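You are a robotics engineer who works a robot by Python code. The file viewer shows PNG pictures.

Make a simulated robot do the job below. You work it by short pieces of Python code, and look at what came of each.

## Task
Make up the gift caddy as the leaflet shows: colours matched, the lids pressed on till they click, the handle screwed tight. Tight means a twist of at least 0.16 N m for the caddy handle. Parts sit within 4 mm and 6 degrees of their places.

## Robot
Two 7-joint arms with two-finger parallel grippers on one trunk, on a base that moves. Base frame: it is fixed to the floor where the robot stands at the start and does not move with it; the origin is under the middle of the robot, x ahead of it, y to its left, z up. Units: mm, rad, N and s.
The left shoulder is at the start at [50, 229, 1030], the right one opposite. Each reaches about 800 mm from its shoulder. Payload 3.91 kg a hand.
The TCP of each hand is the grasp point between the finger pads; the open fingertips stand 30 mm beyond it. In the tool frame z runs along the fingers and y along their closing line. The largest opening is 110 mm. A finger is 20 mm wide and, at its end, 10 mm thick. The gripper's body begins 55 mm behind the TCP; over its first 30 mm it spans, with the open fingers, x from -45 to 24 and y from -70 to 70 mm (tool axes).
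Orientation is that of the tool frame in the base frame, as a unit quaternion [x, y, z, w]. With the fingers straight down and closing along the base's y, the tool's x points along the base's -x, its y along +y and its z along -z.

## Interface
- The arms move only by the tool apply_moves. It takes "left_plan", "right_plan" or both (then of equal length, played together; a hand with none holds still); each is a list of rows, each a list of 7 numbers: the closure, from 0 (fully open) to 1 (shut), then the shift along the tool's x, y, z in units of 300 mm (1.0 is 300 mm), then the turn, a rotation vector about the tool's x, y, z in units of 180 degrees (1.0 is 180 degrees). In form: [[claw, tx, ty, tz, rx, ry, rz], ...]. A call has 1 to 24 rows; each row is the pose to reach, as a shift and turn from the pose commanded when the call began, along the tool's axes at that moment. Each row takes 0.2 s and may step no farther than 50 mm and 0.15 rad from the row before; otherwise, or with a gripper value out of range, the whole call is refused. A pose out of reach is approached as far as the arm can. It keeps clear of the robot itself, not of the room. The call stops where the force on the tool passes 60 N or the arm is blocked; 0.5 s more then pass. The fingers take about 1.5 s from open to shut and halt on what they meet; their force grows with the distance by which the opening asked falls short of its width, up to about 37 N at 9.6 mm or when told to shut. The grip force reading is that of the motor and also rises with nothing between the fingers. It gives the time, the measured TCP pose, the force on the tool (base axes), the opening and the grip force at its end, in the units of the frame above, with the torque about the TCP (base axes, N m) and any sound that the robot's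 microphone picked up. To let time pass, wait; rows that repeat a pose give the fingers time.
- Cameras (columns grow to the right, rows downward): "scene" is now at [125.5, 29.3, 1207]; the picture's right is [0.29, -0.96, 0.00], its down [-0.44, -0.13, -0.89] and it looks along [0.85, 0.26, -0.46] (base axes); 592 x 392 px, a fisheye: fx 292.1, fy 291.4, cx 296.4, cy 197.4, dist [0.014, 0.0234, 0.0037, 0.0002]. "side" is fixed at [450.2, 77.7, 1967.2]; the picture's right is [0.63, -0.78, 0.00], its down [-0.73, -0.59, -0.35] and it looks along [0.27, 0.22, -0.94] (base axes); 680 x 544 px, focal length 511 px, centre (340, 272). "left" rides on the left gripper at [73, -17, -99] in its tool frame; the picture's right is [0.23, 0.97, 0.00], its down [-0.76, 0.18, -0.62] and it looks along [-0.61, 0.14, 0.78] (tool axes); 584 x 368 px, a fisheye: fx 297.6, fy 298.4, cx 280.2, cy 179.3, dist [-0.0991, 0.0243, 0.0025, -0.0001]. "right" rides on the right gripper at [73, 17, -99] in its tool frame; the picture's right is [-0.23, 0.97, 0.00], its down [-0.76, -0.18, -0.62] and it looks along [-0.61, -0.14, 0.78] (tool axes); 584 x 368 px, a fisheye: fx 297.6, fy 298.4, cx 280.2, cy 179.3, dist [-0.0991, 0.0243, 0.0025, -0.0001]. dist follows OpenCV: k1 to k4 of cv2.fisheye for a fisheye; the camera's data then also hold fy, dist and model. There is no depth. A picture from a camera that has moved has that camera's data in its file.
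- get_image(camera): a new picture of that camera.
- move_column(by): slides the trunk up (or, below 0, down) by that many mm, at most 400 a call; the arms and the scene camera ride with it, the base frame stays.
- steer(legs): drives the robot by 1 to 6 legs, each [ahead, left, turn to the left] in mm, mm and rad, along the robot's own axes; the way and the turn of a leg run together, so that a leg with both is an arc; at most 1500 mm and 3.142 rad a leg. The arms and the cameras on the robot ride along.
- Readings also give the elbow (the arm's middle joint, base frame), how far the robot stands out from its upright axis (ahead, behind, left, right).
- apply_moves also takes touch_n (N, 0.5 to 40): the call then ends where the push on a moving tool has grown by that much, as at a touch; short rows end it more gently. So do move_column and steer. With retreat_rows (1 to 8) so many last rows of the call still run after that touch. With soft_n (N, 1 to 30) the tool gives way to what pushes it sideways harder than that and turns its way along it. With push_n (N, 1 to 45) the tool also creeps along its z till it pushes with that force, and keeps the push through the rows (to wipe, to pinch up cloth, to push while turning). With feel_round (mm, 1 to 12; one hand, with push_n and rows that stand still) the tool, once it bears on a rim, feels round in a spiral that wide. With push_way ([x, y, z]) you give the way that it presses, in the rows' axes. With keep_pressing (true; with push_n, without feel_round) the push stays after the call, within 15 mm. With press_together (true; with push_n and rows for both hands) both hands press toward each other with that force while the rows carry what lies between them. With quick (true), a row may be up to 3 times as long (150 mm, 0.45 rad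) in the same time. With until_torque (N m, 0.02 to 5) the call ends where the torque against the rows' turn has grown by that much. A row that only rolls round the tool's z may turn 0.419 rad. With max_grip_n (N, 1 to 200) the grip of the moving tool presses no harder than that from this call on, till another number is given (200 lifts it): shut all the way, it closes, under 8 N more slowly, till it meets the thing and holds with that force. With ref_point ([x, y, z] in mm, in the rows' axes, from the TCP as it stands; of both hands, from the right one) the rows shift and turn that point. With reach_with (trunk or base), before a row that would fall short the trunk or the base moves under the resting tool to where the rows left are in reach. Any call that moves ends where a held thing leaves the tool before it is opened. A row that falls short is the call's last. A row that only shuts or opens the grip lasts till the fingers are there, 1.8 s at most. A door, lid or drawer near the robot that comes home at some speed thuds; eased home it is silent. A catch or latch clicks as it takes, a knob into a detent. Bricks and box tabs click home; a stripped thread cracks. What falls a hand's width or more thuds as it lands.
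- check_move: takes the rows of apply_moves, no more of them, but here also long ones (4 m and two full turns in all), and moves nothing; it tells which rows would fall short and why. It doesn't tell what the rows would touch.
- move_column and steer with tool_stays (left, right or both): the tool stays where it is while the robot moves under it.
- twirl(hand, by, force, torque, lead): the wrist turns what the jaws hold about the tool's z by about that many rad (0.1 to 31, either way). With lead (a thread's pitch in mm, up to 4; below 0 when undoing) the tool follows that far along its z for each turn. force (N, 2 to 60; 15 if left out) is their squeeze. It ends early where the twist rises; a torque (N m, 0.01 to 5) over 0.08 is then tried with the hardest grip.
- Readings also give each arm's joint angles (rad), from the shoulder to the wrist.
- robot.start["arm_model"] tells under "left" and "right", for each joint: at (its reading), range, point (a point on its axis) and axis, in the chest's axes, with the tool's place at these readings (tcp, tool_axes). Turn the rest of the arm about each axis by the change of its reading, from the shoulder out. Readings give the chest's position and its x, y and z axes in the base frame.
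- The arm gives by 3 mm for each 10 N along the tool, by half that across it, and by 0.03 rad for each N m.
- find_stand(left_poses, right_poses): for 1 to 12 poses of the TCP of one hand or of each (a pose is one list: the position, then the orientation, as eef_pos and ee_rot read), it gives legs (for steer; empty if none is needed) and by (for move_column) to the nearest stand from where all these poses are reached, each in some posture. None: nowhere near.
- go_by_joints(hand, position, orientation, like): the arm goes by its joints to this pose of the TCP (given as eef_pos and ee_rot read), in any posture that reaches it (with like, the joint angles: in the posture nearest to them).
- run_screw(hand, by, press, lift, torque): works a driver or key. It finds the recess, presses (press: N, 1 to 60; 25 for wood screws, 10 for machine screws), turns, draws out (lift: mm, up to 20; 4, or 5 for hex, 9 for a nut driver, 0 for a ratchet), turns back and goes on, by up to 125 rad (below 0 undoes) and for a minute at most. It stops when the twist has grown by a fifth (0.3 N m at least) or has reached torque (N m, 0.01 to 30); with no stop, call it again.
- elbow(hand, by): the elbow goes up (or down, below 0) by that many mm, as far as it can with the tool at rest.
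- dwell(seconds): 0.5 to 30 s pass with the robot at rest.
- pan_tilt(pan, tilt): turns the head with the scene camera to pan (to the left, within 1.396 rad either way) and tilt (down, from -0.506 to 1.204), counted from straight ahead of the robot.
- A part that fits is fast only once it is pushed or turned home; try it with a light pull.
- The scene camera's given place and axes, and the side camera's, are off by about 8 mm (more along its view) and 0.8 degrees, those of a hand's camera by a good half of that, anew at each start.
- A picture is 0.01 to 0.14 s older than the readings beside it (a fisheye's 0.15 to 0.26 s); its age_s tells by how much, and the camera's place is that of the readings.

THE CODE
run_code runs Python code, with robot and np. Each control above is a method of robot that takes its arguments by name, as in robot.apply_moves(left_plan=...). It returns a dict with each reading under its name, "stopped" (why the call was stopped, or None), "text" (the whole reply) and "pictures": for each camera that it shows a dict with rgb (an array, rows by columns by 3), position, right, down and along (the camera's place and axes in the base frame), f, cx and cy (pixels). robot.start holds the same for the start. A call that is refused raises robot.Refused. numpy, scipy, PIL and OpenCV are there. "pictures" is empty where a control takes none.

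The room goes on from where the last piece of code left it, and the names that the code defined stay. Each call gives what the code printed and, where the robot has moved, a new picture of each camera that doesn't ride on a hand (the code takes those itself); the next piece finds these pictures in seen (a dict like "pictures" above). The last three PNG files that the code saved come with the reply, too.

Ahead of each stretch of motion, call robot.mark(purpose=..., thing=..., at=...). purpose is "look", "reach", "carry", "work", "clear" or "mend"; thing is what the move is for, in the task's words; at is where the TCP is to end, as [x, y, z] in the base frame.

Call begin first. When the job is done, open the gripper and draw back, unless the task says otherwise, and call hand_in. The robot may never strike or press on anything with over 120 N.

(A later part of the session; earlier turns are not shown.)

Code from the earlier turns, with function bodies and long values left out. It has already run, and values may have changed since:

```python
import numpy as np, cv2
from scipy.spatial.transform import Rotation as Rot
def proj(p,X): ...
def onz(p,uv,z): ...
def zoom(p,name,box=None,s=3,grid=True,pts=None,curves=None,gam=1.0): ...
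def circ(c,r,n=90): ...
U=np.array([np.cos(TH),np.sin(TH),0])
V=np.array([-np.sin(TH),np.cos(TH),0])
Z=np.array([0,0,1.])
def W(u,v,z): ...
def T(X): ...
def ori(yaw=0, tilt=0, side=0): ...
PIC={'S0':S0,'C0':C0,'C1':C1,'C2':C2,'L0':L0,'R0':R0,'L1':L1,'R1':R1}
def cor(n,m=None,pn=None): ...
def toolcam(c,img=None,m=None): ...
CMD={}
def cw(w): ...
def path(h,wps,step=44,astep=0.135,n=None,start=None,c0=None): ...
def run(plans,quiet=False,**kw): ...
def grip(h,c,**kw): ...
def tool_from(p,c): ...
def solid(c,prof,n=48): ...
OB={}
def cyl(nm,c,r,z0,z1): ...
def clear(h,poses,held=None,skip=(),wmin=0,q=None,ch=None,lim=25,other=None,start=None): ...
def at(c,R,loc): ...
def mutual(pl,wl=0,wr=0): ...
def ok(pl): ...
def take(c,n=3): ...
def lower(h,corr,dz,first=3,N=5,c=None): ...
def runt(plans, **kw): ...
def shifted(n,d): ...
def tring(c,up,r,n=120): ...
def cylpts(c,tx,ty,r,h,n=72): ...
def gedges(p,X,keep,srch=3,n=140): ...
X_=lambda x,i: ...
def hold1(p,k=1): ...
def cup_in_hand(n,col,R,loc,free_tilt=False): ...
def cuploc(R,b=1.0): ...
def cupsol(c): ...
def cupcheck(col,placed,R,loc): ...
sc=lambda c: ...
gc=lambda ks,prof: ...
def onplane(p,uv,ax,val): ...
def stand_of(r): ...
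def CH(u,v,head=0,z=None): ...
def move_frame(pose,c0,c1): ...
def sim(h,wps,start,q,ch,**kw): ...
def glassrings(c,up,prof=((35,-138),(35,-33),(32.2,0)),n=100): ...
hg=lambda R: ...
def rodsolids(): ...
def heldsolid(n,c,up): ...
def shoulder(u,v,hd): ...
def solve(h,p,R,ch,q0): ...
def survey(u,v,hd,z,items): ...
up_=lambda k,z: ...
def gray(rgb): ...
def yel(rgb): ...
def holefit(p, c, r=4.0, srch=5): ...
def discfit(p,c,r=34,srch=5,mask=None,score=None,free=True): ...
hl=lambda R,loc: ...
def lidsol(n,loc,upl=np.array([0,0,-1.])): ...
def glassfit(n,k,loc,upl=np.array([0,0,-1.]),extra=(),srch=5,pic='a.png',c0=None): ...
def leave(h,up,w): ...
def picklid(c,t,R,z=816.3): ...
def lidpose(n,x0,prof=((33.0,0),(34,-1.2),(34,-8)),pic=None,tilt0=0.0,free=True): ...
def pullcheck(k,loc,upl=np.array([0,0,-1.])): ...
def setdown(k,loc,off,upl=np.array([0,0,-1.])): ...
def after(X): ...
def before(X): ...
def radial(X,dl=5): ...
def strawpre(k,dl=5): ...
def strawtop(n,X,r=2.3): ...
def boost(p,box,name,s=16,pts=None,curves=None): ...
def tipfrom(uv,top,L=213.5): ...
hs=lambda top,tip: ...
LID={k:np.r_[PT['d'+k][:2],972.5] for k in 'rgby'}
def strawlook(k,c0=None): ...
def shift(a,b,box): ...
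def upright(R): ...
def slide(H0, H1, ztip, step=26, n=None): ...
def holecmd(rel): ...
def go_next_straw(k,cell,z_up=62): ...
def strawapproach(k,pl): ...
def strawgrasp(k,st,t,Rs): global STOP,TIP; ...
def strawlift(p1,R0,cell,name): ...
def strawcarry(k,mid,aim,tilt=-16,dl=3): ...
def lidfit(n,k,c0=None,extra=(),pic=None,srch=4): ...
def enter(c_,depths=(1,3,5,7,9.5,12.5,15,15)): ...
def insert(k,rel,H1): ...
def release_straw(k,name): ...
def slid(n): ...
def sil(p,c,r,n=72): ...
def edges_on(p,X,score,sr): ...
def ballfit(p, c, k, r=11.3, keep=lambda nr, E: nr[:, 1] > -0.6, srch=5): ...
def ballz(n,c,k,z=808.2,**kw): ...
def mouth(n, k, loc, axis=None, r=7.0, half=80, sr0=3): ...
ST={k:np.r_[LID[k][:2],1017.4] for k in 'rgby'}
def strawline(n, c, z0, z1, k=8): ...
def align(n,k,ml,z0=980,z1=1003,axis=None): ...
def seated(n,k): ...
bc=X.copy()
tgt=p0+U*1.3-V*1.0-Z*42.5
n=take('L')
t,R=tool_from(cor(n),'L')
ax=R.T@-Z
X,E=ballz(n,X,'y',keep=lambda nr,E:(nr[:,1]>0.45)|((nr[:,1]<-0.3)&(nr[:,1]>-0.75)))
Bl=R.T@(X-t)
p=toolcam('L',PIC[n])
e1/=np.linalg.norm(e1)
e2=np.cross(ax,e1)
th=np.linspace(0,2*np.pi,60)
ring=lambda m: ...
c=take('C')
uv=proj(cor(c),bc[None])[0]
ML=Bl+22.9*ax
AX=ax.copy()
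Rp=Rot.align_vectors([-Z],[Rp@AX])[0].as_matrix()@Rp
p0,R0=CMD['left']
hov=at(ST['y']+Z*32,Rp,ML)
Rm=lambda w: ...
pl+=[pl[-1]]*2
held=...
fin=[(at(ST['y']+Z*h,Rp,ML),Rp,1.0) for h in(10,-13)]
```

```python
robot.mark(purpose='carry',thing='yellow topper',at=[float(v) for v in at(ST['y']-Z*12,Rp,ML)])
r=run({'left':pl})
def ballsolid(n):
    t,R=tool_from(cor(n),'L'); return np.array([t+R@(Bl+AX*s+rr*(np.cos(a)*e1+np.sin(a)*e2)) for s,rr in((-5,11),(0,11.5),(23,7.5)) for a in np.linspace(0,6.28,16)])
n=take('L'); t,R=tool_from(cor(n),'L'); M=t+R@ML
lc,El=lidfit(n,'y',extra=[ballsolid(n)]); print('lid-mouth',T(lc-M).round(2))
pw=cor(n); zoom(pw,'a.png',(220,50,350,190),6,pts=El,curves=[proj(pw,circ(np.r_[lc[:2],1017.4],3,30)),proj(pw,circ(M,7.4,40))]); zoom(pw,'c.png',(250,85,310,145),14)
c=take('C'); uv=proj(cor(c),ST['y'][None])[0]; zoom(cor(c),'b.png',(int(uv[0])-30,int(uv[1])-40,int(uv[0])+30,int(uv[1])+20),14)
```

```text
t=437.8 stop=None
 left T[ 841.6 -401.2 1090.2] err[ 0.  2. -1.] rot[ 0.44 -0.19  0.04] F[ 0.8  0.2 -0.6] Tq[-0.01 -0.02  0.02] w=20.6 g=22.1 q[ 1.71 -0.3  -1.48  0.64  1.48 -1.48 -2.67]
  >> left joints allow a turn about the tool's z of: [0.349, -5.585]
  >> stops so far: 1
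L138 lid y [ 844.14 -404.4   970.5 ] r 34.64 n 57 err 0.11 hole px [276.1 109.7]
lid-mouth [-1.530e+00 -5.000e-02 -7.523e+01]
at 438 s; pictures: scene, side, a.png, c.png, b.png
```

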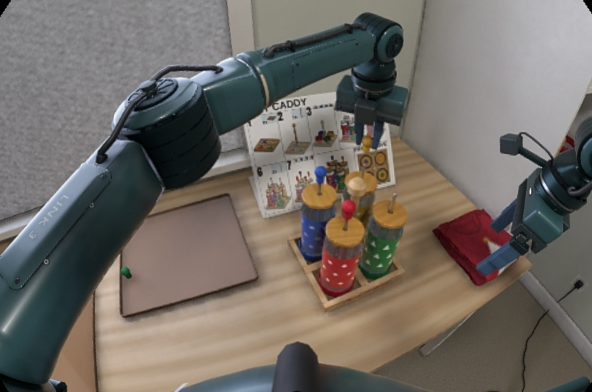

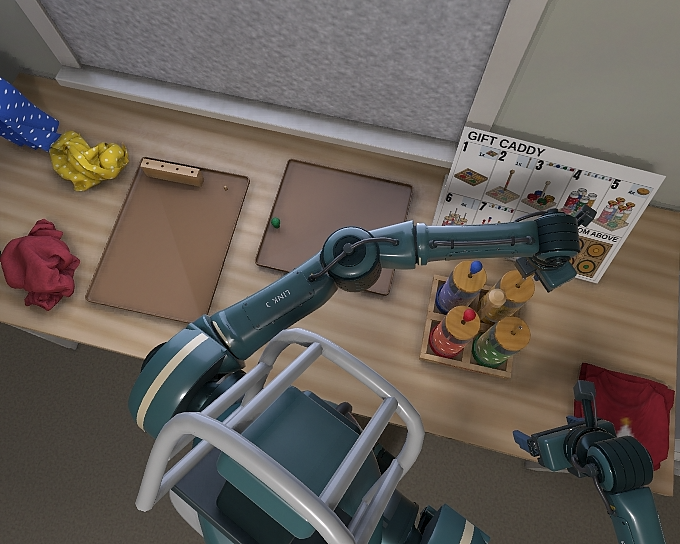

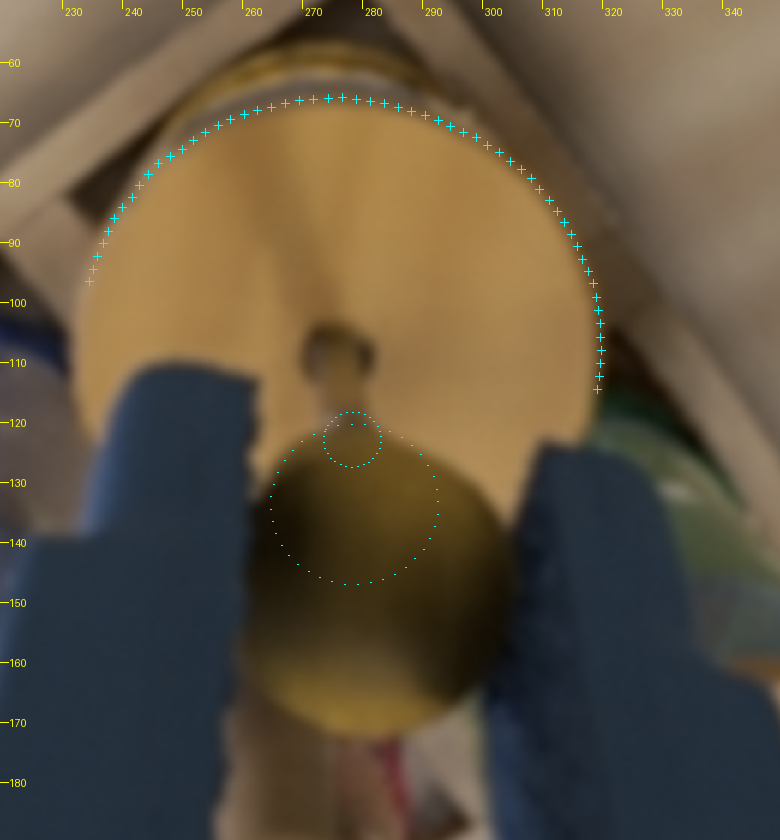

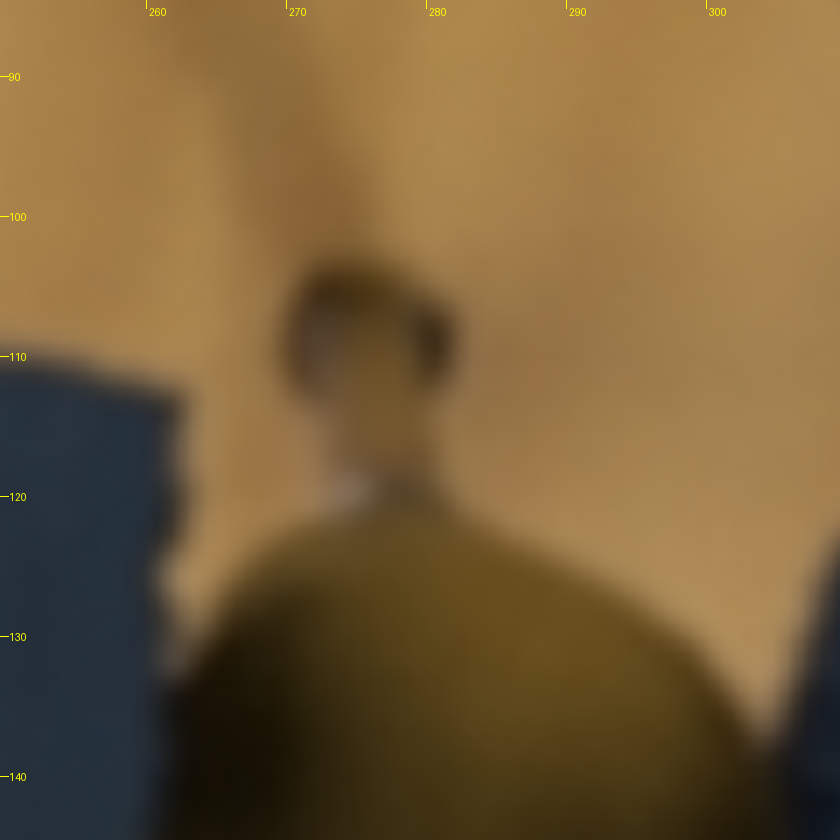

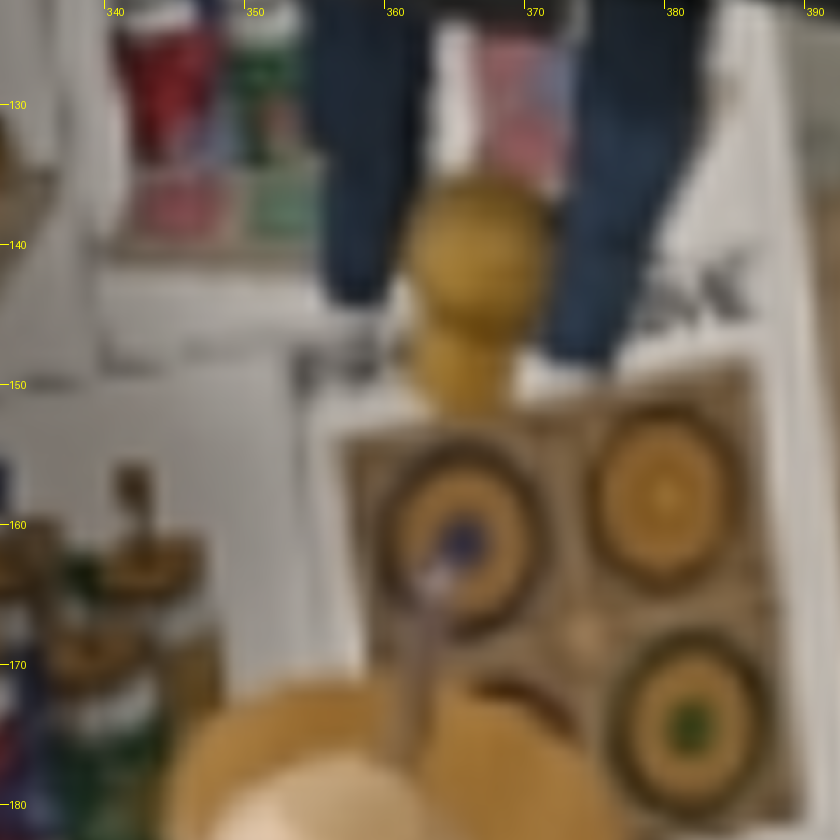

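```python
pc=proj(pw,np.r_[lc[:2],1017.4][None])[0]; print(pc)
S=onz(pw,np.array([pc+[-1.2,-0.3]]*2),1017.4)[0]; lean=S-lc; lean[2]=0
ML[1]=-0.1; M=t+R@ML; d=S-M; print('lean',T(lean).round(2),'d',T(d).round(2))
corr=d+V*0.9   # part of the arm's lag in v settles by itself on the way down
pl=lower('left',corr,-d[2]-3.5,first=8,N=3); r=run({'left':pl+[pl[-1]]*2})
def align2(n,k):
    t,R=tool_from(cor(n),'L'); M=t+R@ML; lc,El=lidfit(n,k,extra=[ballsolid(n)]); d=np.r_[(lc+lean)[:2],1017.4]-M; print('d',T(d).round(2))
    pw=cor(n); zoom(pw,'a.png',(210,50,350,190),6,pts=El,curves=[proj(pw,circ(lc,4.5,30)),proj(pw,circ(M,7.4,40))])
    c=take('C'); uv=proj(cor(c),ST[k][None])[0]; zoom(cor(c),'b.png',(int(uv[0])-25,int(uv[1])-25,int(uv[0])+25,int(uv[1])+25),16); return d
n=take('L'); d=align2(n,'y')
```

```text
[278.26496513 122.86283586]
lean [0.62 0.48 0.  ] d [ -0.99   0.36 -30.33]
t=438.8 stop=None
 left T[ 840.5 -401.9 1062.6] err[-0.1  0.  -1.8] rot[ 0.44 -0.19  0.04] F[-1.   0.   0.6] Tq[ 0.04 -0.02 -0.03] w=20.6 g=22.5 q[ 1.66 -0.28 -1.5   0.69  1.45 -1.45 -2.64]
  >> left joints allow a turn about the tool's z of: [0.349, -5.585]
  >> stops so far: 1
L139 lid y [ 842.89 -405.91  970.5 ] r 34.77 n 55 err 0.13 hole px [278.1 115.6]
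d [-0.67 -0.59 -3.95]
at 439 s; pictures: scene, side, a.png, b.png
```

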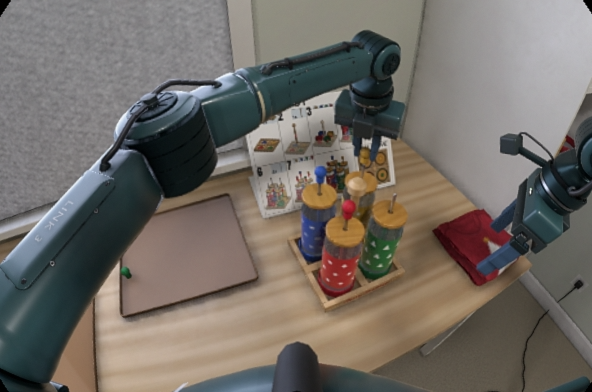

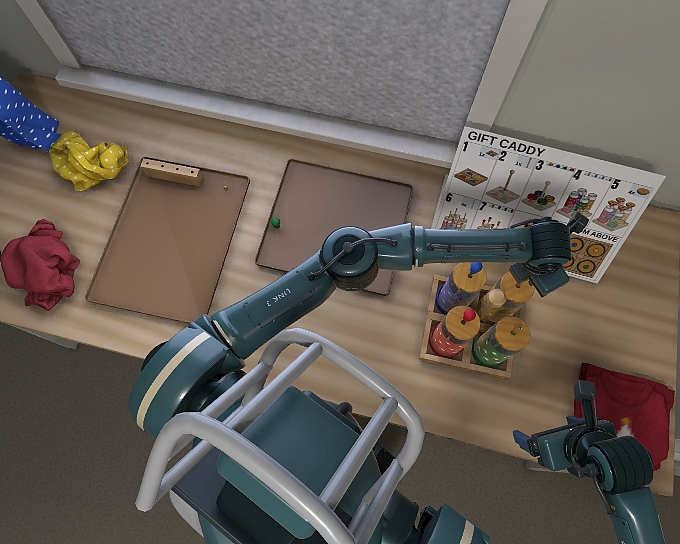

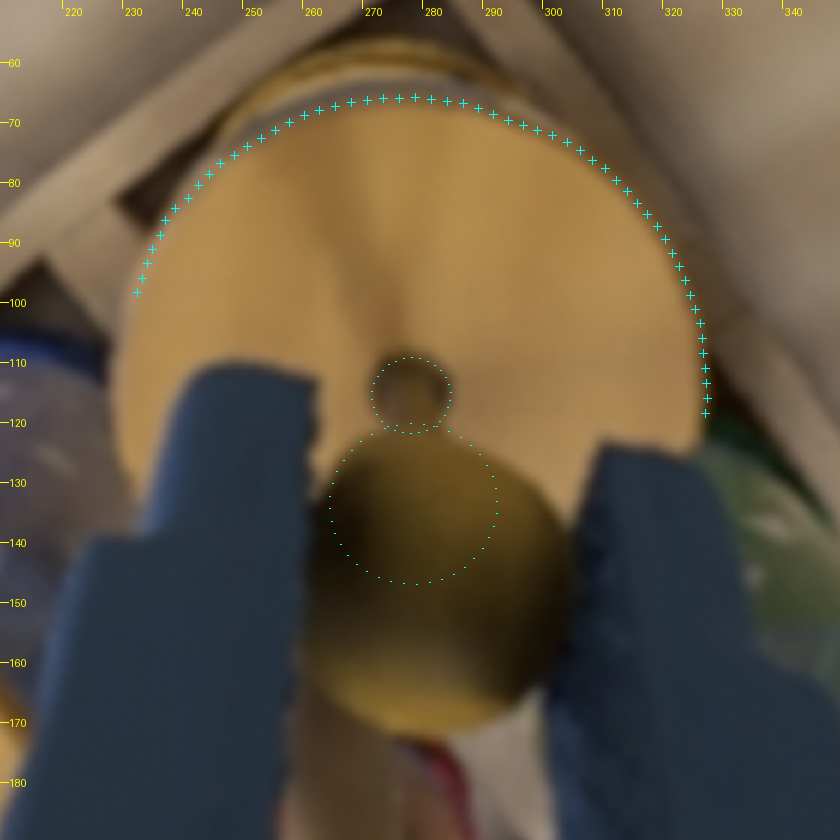

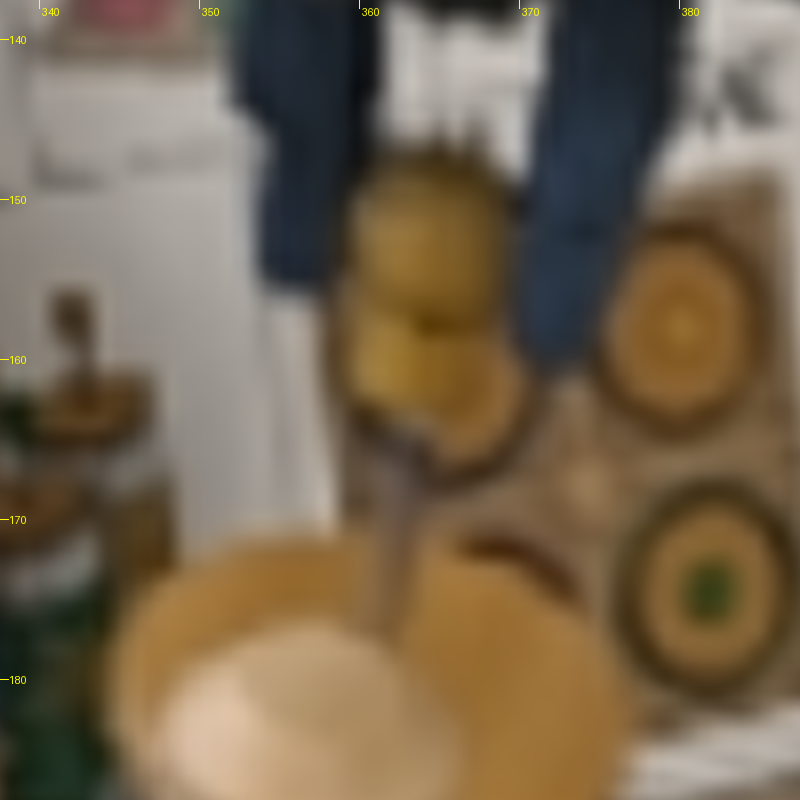

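```python
robot.mark(purpose='work',thing='yellow topper onto the straw',at=[float(v) for v in at(ST['y']-Z*12,Rp,ML)])
r=enter(d*0.8,depths=(1,2.5,4.5,7.5,11,14,16,18,19.5))
n=take('L'); d=align2(n,'y')
```

```text
t=441.4 stop=stopped in row 9 (left hand): the force on the tool changed by as much as was asked; the commanded pose now lies on the row's line, as far along as the tool got
 left T[ 841.5 -402.4 1046.5] err[1.4 0.  1.6] rot[ 0.44 -0.19  0.04] F[-0.2 -0.7  1.3] Tq[-0.    0.01  0.02] w=20.6 g=21.3 q[ 1.63 -0.28 -1.51  0.7   1.43 -1.43 -2.63]
  >> left joints allow a turn about the tool's z of: [0.349, -5.585]
  >> stops so far: 1
  >> stopped in row 9 (left hand): the force on the tool changed by as much as was asked; the commanded pose now lies on the row's line, as far along as the tool got
L140 lid y [ 843.88 -406.12  970.5 ] r 34.84 n 51 err 0.13 hole px [277.6 120.4]
d [-1.000e-02  1.000e-02  1.181e+01]
at 441 s; pictures: scene, side, a.png, b.png
```

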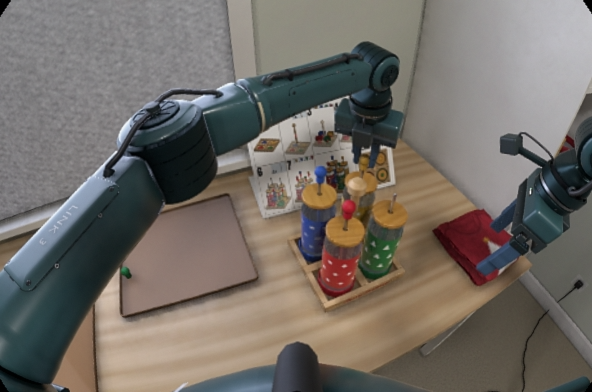

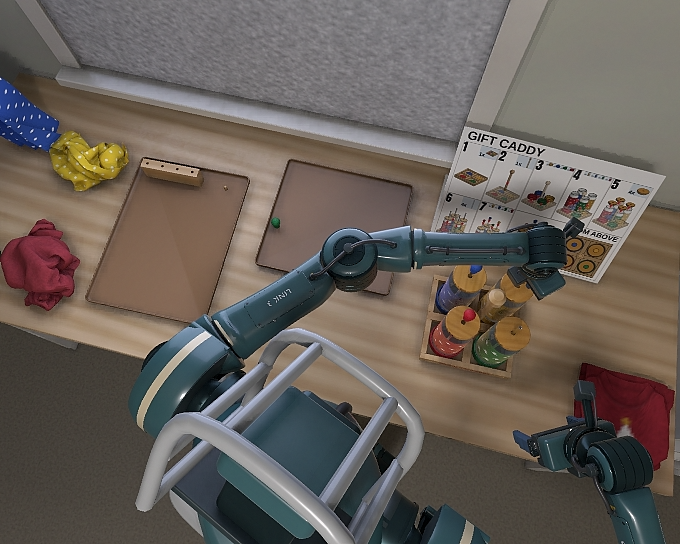

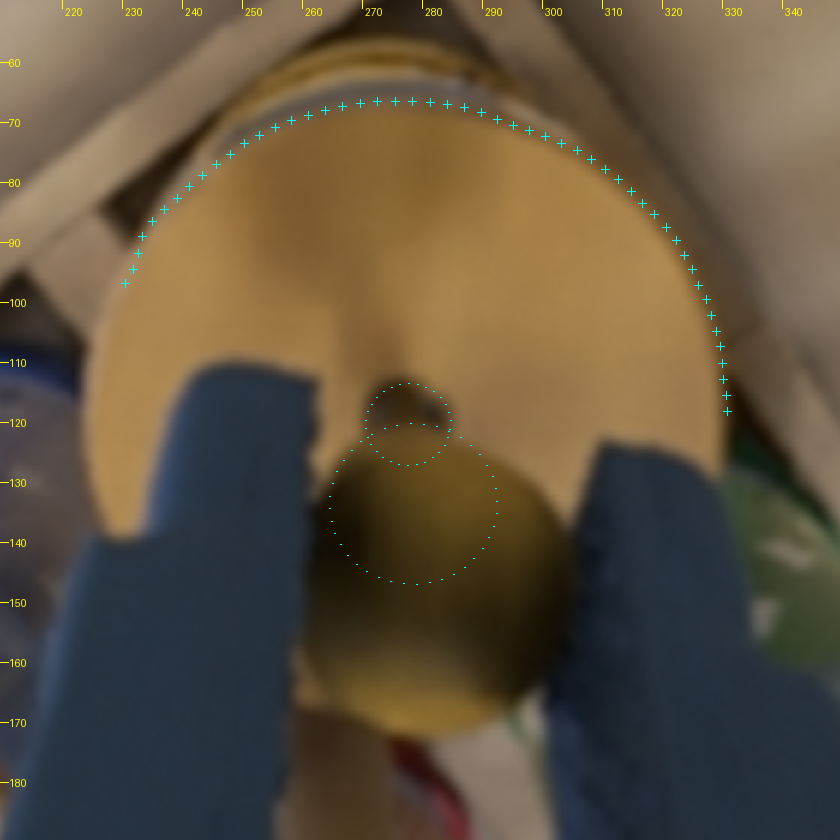

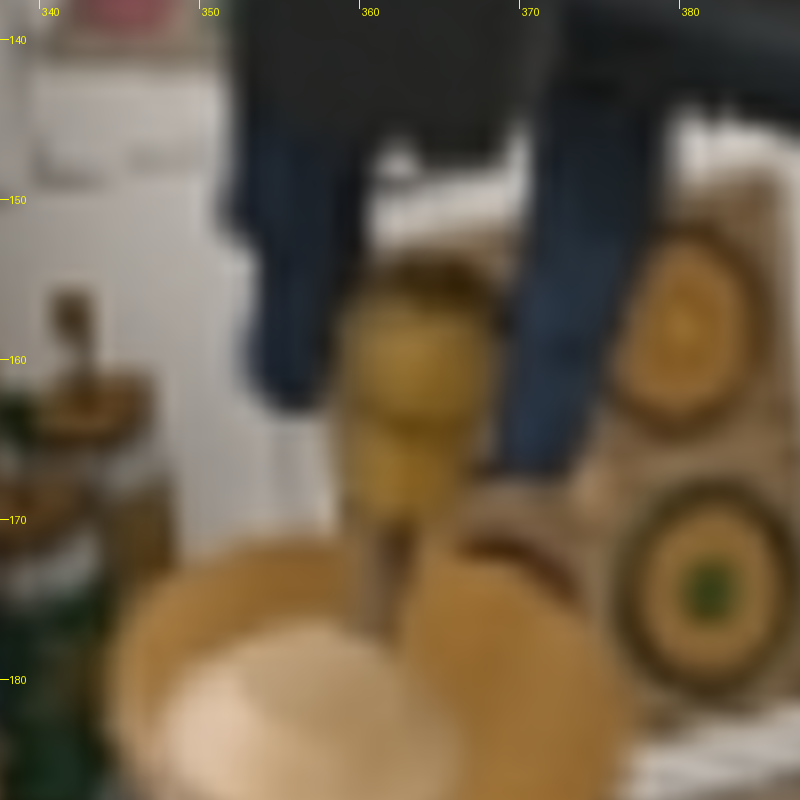

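```python
p0,R0=CMD['left']; p1=p0-Z*3.0
r=run({'left':[(p0-Z*1.5,R0,1.0),(p1,R0,1.0),(p1,R0,1.0)]})
Fz=r['left_contact_force'][2]; print(Fz)
if not r['stopped'] and 2<Fz<15:
    robot.mark(purpose='clear',thing='yellow topper',at=[float(v) for v in p1+Z*50])
    r=run({'left':[(p1+Z*1.8,R0,1.0),(p1+Z*1.8,R0,cw(36)),(p1+Z*15,R0,cw(36)),(p1+Z*37,R0,cw(36)),(p1+Z*50,R0,cw(36)),(p1+Z*50,R0,cw(36))]})
n=take('L'); lc,El=lidfit(n,'y',extra=[solid([0,0],[(11.5,1005),(11.5,1039)],24)+np.r_[LID['y'][:2],0]]); X,E=ballz(n,np.r_[lc[:2],1028.3],'y',z=1028.3); print('ball-lid',T(X-lc).round(2))
zoom(cor(n),'a.png',(210,40,350,190),6,pts=np.r_[E,El])
c=take('C'); uv=proj(cor(c),ST['y'][None])[0]; zoom(cor(c),'b.png',(int(uv[0])-25,int(uv[1])-25,int(uv[0])+25,int(uv[1])+25),16)
cyl('tpy',LID['y'][:2],11.5,1005,1040)
```

```text
t=442.0 stop=None
 left T[ 841.1 -402.6 1046.3] err[ 1.  -0.2  1. ] rot[ 0.38 -0.44  0.06] F[ 0.3 -0.1  5.5] Tq[-0.01 -0.04 -0.01] w=20.6 g=21.6 q[ 1.62 -0.28 -1.51  0.7   1.43 -1.42 -2.62]
  >> left joints allow a turn about the tool's z of: [0.349, -5.585]
  >> stops so far: 1
5.5
t=443.7 stop=None
 left T[ 840.4 -401.9 1093.6] err[ 0.3  0.6 -1.7] rot[ 0.66  0.07 -0.08] F[ 0.1  0.6 -0.1] Tq[0.01 0.   0.02] w=36.0 g=0.0 q[ 1.7  -0.3  -1.45  0.64  1.45 -1.5  -2.67]
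  >> left joints allow a turn about the tool's z of: [0.349, -5.585]
  >> stops so far: 1
L141 lid y [ 843.02 -405.96  970.5 ] r 34.39 n 81 err 0.17 hole px [275.2 105.9]
L141 ball [ 843.75 -405.41 1028.3 ] r 11.52 err 0.16
ball-lid [ 0.73  0.55 55.8 ]
at 444 s; pictures: scene, side, a.png, b.png
```

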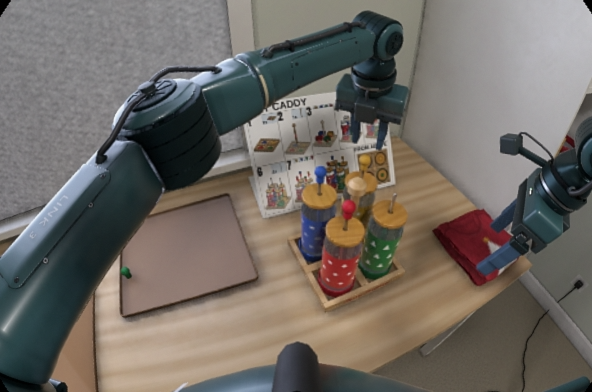

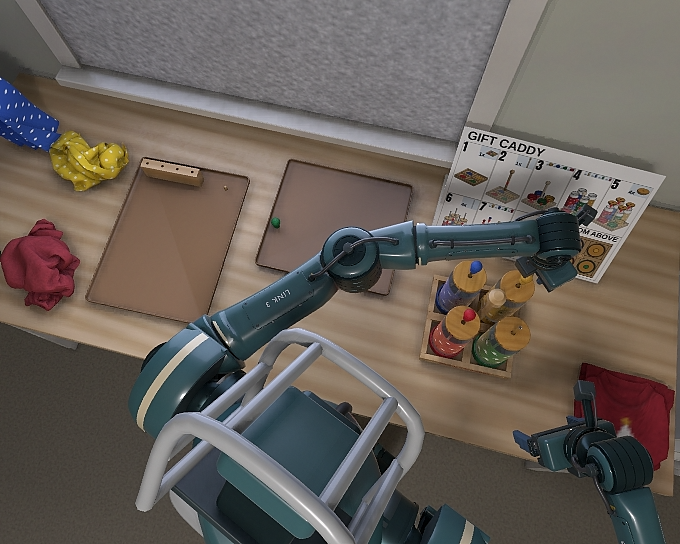

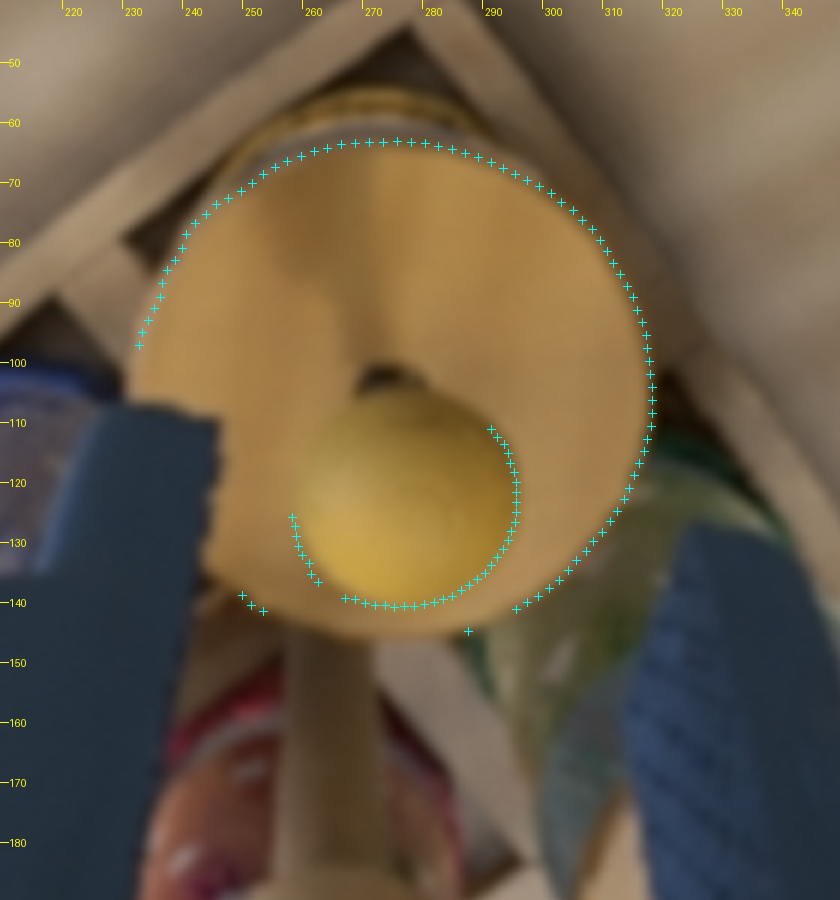

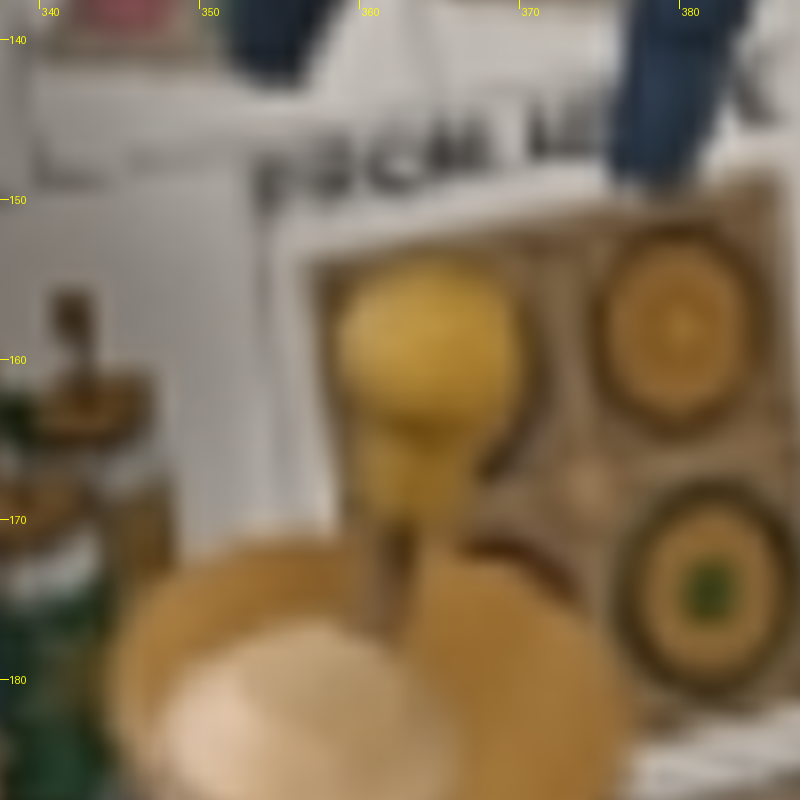

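```python
bc=W(949.8,154.8,808.2); Rt=ori(radial(bc,8),-12); BL=np.array([0,0,19.5])
p0,R0=CMD['left']; gp=at(bc,Rt,BL); pre=gp+Z*40
mid=W(890,-140,1090)
pl=path('left',[(p0+Z*8+(mid-p0)*.2,R0,cw(36),25),(mid,Rot.from_matrix([R0,Rt]).mean(weights=[.55,.45]).as_matrix(),cw(34),110),(pre+Z*40,Rt,cw(34),35),(pre,Rt,cw(34),0)]); pl+=[pl[-1]]*2
g=[(gp,Rt,cw(32))]
clear('left',pl+g,wmin=0,lim=35); ok({'left':pl+g}); print([T(p[0]).round().tolist() for p in pl])
```

```text
left 20 rows; ik err 0.0 q [ 1.19  1.22 -1.67  1.68  1.16 -1.05 -1.94] limit margin [1.27 0.17 0.9  0.61 1.41 0.39 0.38] elbow [ 727.  349. 1143.]
    [(4.1, 'finger', 'topg', 19), (9.9, 'finger', 'table', 19), (25.9, 'finger', 'tpy', 0), (26.4, 'finger', 'tpb', 3)]
every row is in reach
[[844.0, -380.0, 1098.0], [852.0, -340.0, 1101.0], [860.0, -299.0, 1099.0], [867.0, -259.0, 1097.0], [875.0, -218.0, 1094.0], [883.0, -178.0, 1087.0], [890.0, -139.0, 1076.0], [897.0, -101.0, 1061.0], [904.0, -64.0, 1043.0], [911.0, -29.0, 1021.0], [918.0, 5.0, 1000.0], [924.0, 40.0, 978.0], [931.0, 75.0, 957.0], [937.0, 109.0, 935.0], [944.0, 143.0, 912.0], [946.0, 154.0, 882.0], [946.0, 154.0, 867.0], [946.0, 154.0, 867.0], [946.0, 154.0, 867.0]]
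at 444 s; pictures: scene, side
```

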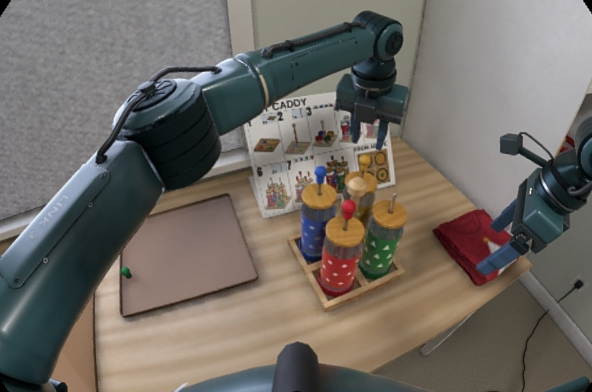

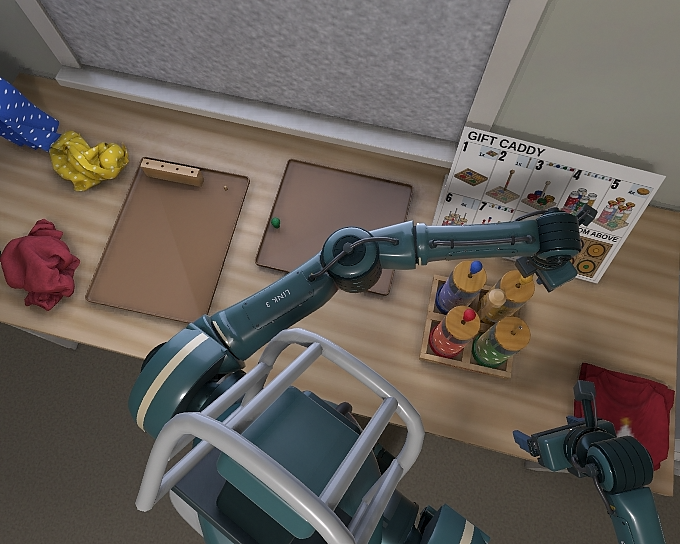

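```python
robot.mark(purpose='reach',thing='green topper',at=[float(v) for v in gp])
r=run({'left':pl})
n=take('L'); X,E=ballz(n,bc,'g'); t,R=tool_from(cor(n),'L'); print('ball-grip point',T(X-(t+R@BL)).round(2),'cmd-tool',T(CMD['left'][0]-t).round(2))
zoom(cor(n),'a.png',(150,20,420,200),4,pts=E)
```

```text
t=447.6 stop=None
 left T[945.8 153.7 870.7] err[ 0.  -0.3  3.4] rot[ 0.48  0.07 -0.05] F[ 0.8 -0.   0.2] Tq[ 0.   -0.01 -0.03] w=34.0 g=0.1 q[ 1.23  1.26 -1.6   1.74  1.19 -1.16 -1.96]
  >> left joints allow a turn about the tool's z of: [1.047, -4.887]
  >> stops so far: 1
L142 ball [949.95 155.17 808.2 ] r 10.62 err 0.07
ball-grip point [  0.09   0.41 -42.95] cmd-tool [-0.11  0.18 -2.95]
at 448 s; pictures: scene, side, a.png
```

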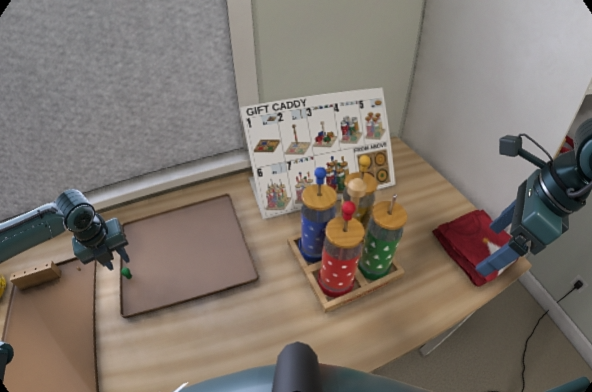

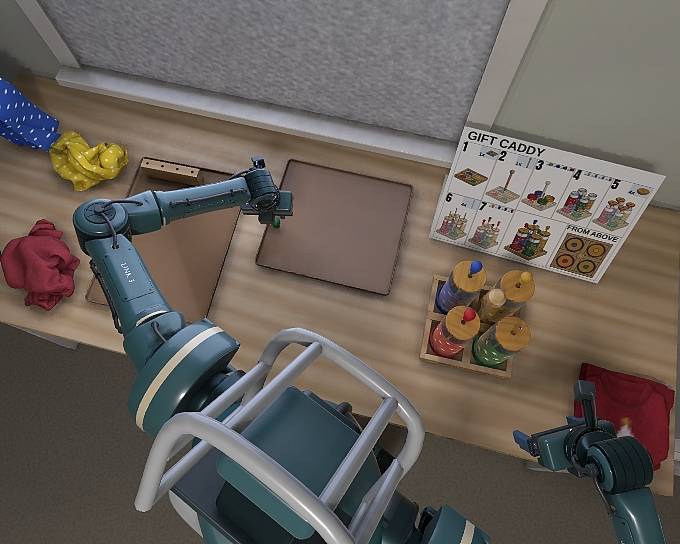

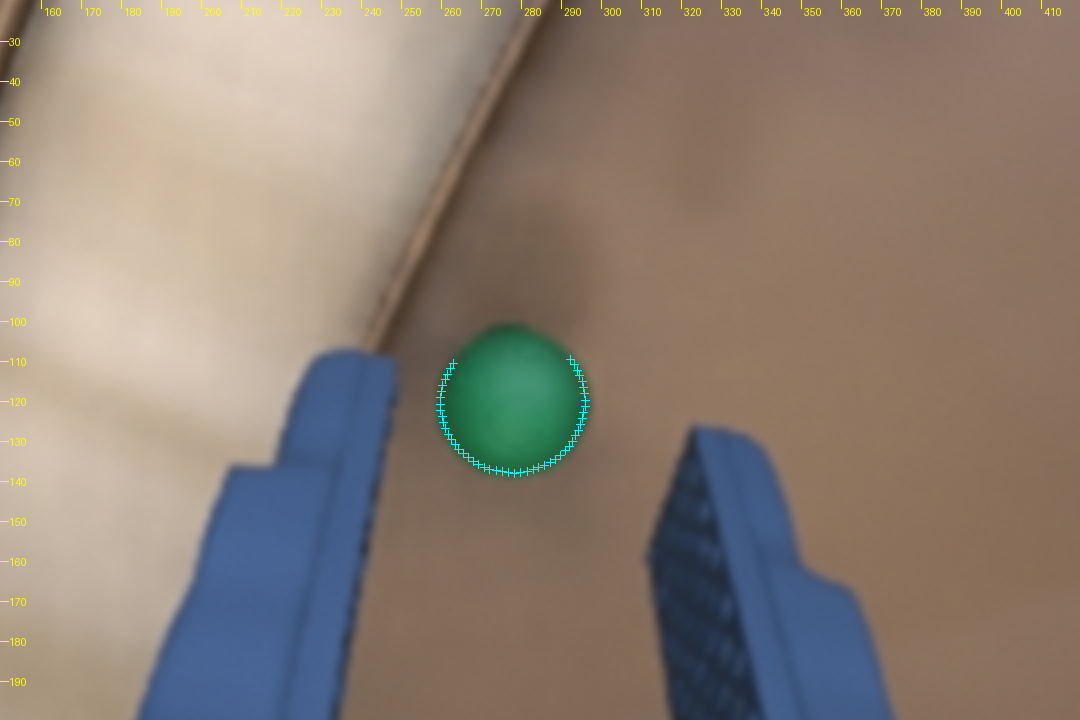

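```python
p0,R0=CMD['left']; bc=X.copy()
tgt=p0-U*0.3+V*0.3-Z*42.8
pl=path('left',[(np.r_[tgt[:2],p0[2]-12],R0,cw(34),5),(tgt,R0,cw(32),0)],step=16); pl=pl+[pl[-1]]
r=run({'left':pl})
n=take('L'); X,E=ballz(n,bc,'g'); t,R=tool_from(cor(n),'L'); print('ball-tool',T(X-t).round(2),'tool frame',(R.T@(X-t)).round(2))
zoom(cor(n),'a.png',(200,70,360,200),6,pts=E)
```

```text
t=448.7 stop=None
 left T[946.4 156.6 826.7] err[0.9 2.2 2.2] rot[ 0.39  0.2  -0.06] F[ 1.   0.9 -0.1] Tq[ 0.02 -0.02 -0.03] w=32.1 g=0.1 q[ 1.21  1.22 -1.69  1.67  1.16 -1.05 -1.94]
  >> left joints allow a turn about the tool's z of: [1.047, -5.061]
  >> stops so far: 1
L143 ball [951.48 156.34 808.2 ] r 10.43 err 0.15
ball-tool [  4.85   0.74 -19.13] tool frame [ 0.85  0.31 19.73]
at 449 s; pictures: scene, side, a.png
```

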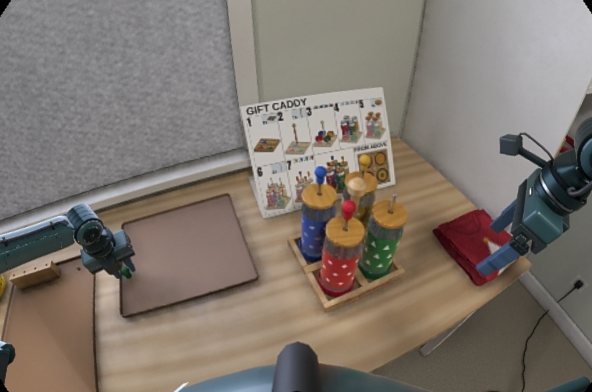

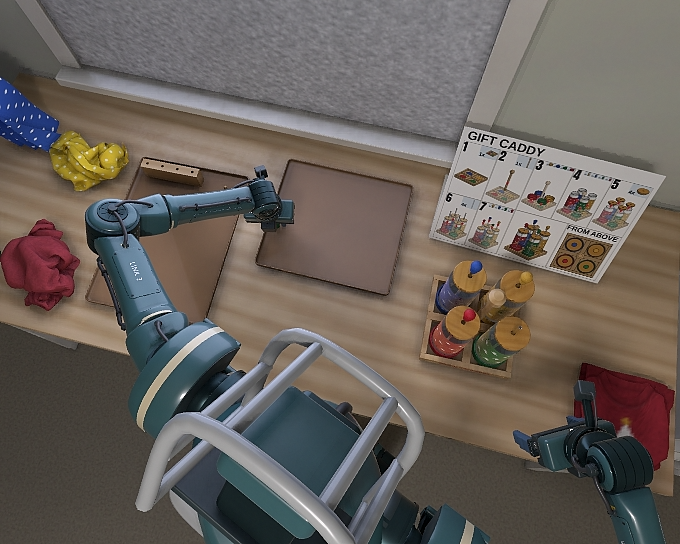

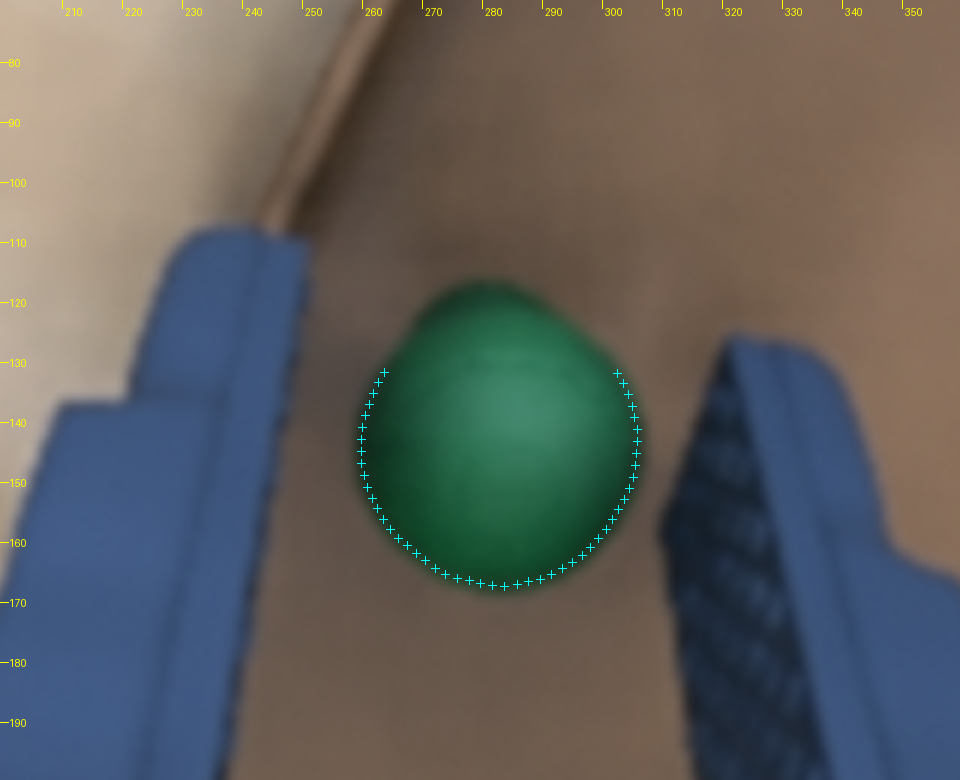

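```python
nb=n; Bb=R.T@(X-t); mb,_=mouth(nb,'g',Bb+22.9*(R.T@-Z),axis=R.T@-Z,half=45,r=7.4)
r=grip('left',1.0,max_grip_n=22)
n=take('L'); t,R=tool_from(cor(n),'L'); ax=R.T@-Z
X,E=ballz(n,X,'g',keep=lambda nr,E:(nr[:,1]>0.45)|((nr[:,1]<-0.3)&(nr[:,1]>-0.7))); Bl=R.T@(X-t); print('ball in tool',Bl.round(2),'axis',ax.round(3),'mouth from ball',(Bl+22.9*ax).round(2))
m1,E1=mouth(n,'g',Bl+22.9*ax,axis=ax,half=45,r=7.4)
p=toolcam('L',PIC[n]); e1=np.cross([0,1,0],ax); e1/=np.linalg.norm(e1); e2=np.cross(ax,e1)
zoom(p,'a.png',(240,100,330,185),10,pts=np.r_[E,E1],curves=[proj(p,ring(Bl+22.9*ax))],gam=.7)
OB.pop('topg',None); ML=(m1+Bl+22.9*ax)/2; AX=ax.copy()
Rp=ori(radial(ST['g'],8),-12); Rp=Rot.align_vectors([-Z],[Rp@AX])[0].as_matrix()@Rp; p0,R0=CMD['left']
hov=at(ST['g']+Z*30,Rp,ML)
pl=path('left',[(p0+Z*55,R0,1.0,25),(W(830,-140,1106),Rm(.55),1.0,100),(hov+Z*20+V*30,Rm(.97),1.0,20),(hov,Rp,1.0,0)]); pl+=[pl[-1]]*2
held=np.array([Bl+AX*s+rr*(np.cos(a)*e1+np.sin(a)*e2) for s,rr in((0,11),(12,7.5),(23,7.5)) for a in np.linspace(0,6.28,16)])
fin=[(at(ST['g']+Z*h,Rp,ML),Rp,1.0) for h in(10,-13)]
clear('left',pl+fin,held=held,wmin=21,lim=40); ok({'left':pl+fin}); print([T(p[0]).round().tolist() for p in pl])
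```

```text
L143 mouth [-4.25  0.47 42.06] r 7.34 err 0.01
t=449.7 stop=None
 left T[946.5 156.5 826.7] err[1.  2.2 2.2] rot[ 0.39  0.2  -0.06] F[ 0.3 -0.   0.8] Tq[ 0.01 -0.    0.02] w=20.9 g=19.2 q[ 1.21  1.22 -1.69  1.67  1.16 -1.05 -1.94]
  >> left joints allow a turn about the tool's z of: [1.047, -5.061]
  >> stops so far: 1
L144 ball [950.85 156.63 808.2 ] r 10.63 err 0.16
ball in tool [ 0.18 -0.18 19.59] axis [-0.207  0.008  0.978] mouth from ball [-4.55 -0.   41.99]
L144 mouth [-4.66 -0.74 41.97] r 7.35 err 0.02
left 22 rows; ik err 0.0 q [ 1.63 -0.25 -1.51  1.04  1.46 -1.48 -2.46] limit margin [1.24 0.14 0.88 0.51 1.32 0.34 0.52] elbow [ 740.  -71. 1211.]
    [(2.1, 'held', 'sg', 21), (5.0, 'finger', 'sg', 21), (8.1, 'held', 'table', 0), (18.9, 'finger', 'table', 0), (27.1, 'finger', 'knob', 21), (27.2, 'held', 'tpr', 14), (31.3, 'held', 'gg', 21), (36.8, 'finger', 'tpr', 14), (39.3, 'held', 'knob', 15)]
every row is in reach
[[946.0, 154.0, 848.0], [941.0, 142.0, 888.0], [928.0, 110.0, 913.0], [915.0, 78.0, 939.0], [903.0, 45.0, 964.0], [890.0, 13.0, 989.0], [877.0, -20.0, 1014.0], [864.0, -53.0, 1039.0], [851.0, -86.0, 1063.0], [837.0, -121.0, 1082.0], [823.0, -159.0, 1097.0], [808.0, -199.0, 1105.0], [792.0, -239.0, 1107.0], [777.0, -279.0, 1108.0], [762.0, -319.0, 1109.0], [746.0, -359.0, 1109.0], [741.0, -391.0, 1098.0], [741.0, -403.0, 1089.0], [741.0, -403.0, 1089.0], [741.0, -403.0, 1089.0]]
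at 450 s; pictures: scene, side, a.png
```

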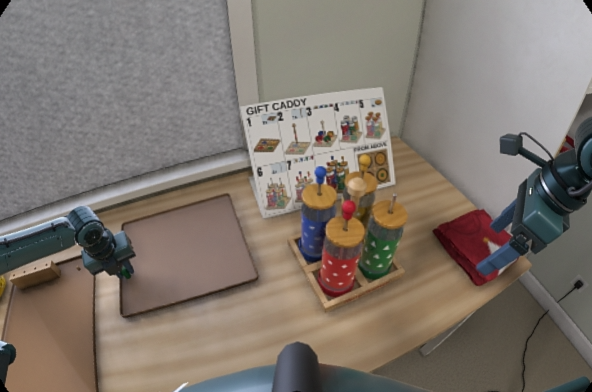

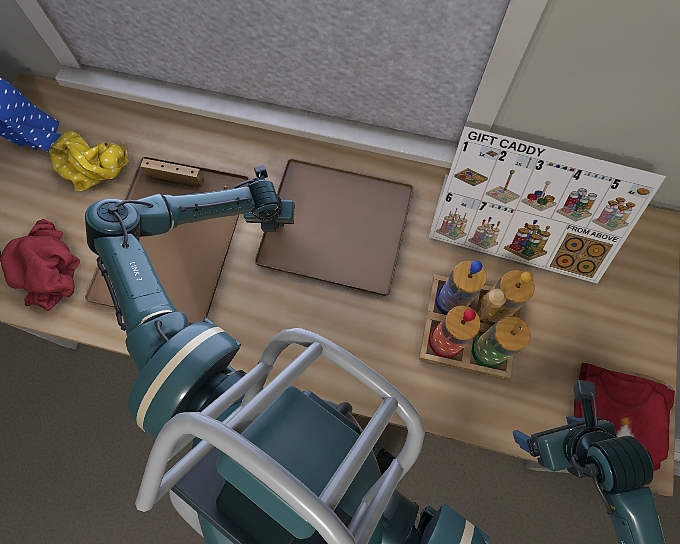

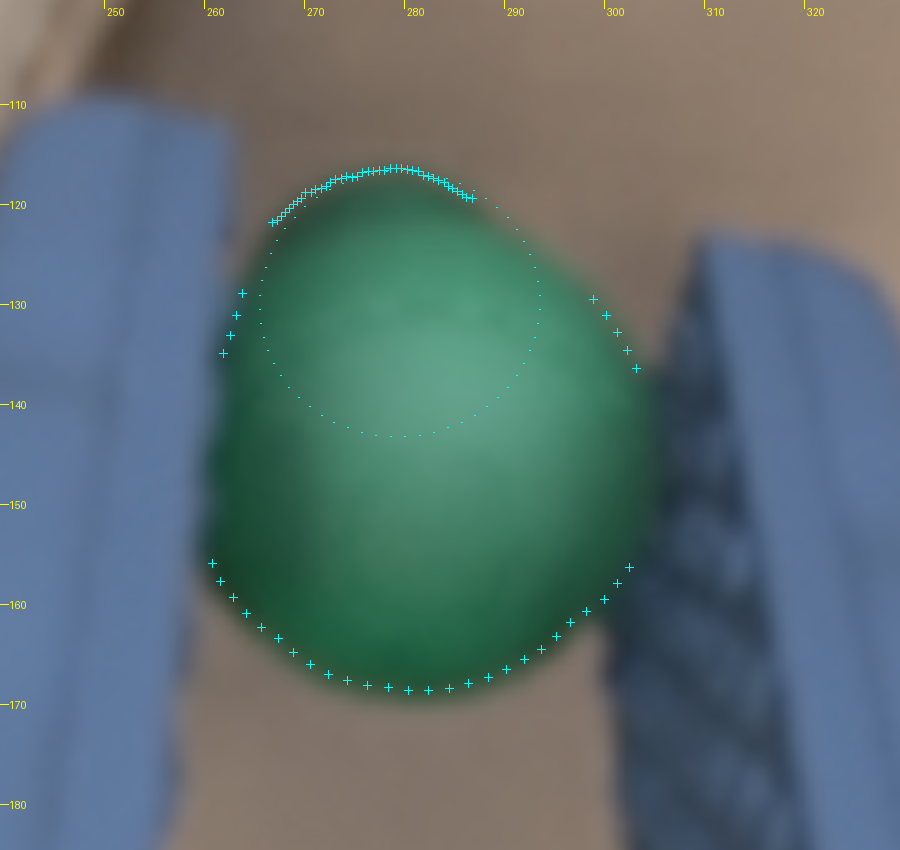

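```python
mutual({'left':pl[-8:]+fin},21,88) if False else None
dmin=min(np.linalg.norm(p[0]-CMD['right'][0]) for p in pl+fin); print('TCP to TCP',dmin); assert dmin>170
robot.mark(purpose='carry',thing='green topper',at=[float(v) for v in at(ST['g']-Z*12,Rp,ML)])
r=run({'left':pl})
n=take('L'); t,R=tool_from(cor(n),'L'); m1,E1=mouth(n,'g',ML,axis=AX,half=45,r=7.4); M=t+R@ML
lc,El=lidfit(n,'g',extra=[ballsolid(n)]); print('lid-mouth',T(lc-M).round(2))
pw=cor(n); print(proj(pw,np.r_[lc[:2],1017.4][None])[0]); zoom(pw,'a.png',(220,50,350,190),6,pts=El,curves=[proj(pw,circ(np.r_[lc[:2],1017.4],3,30)),proj(pw,circ(M,7.4,40))]); zoom(pw,'c.png',(250,85,310,145),14)
c=take('C'); uv=proj(cor(c),ST['g'][None])[0]; zoom(cor(c),'b.png',(int(uv[0])-30,int(uv[1])-40,int(uv[0])+30,int(uv[1])+20),14)
```

```text
TCP to TCP 191.18920488756095
t=453.8 stop=None
 left T[ 741.4 -402.1 1088.2] err[ 0.4  1.2 -1.2] rot[0.31 0.18 0.2 ] F[ 0.  -0.9  0.1] Tq[-0.04 -0.    0.  ] w=20.9 g=19.3 q[ 1.69 -0.27 -1.44  1.    1.48 -1.56 -2.48]
  >> left joints allow a turn about the tool's z of: [0.524, -5.411]
  >> stops so far: 1
L145 mouth [-4.69 -0.74 41.97] r 7.31 err 0.02
L145 lid g [ 743.7  -406.17  970.5 ] r 34.14 n 66 err 0.19 hole px [276.3 100.4]
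lid-mouth [ -0.21  -0.83 -74.15]
[278.30343184 115.14215976]
at 454 s; pictures: scene, side, a.png, c.png, b.png
```

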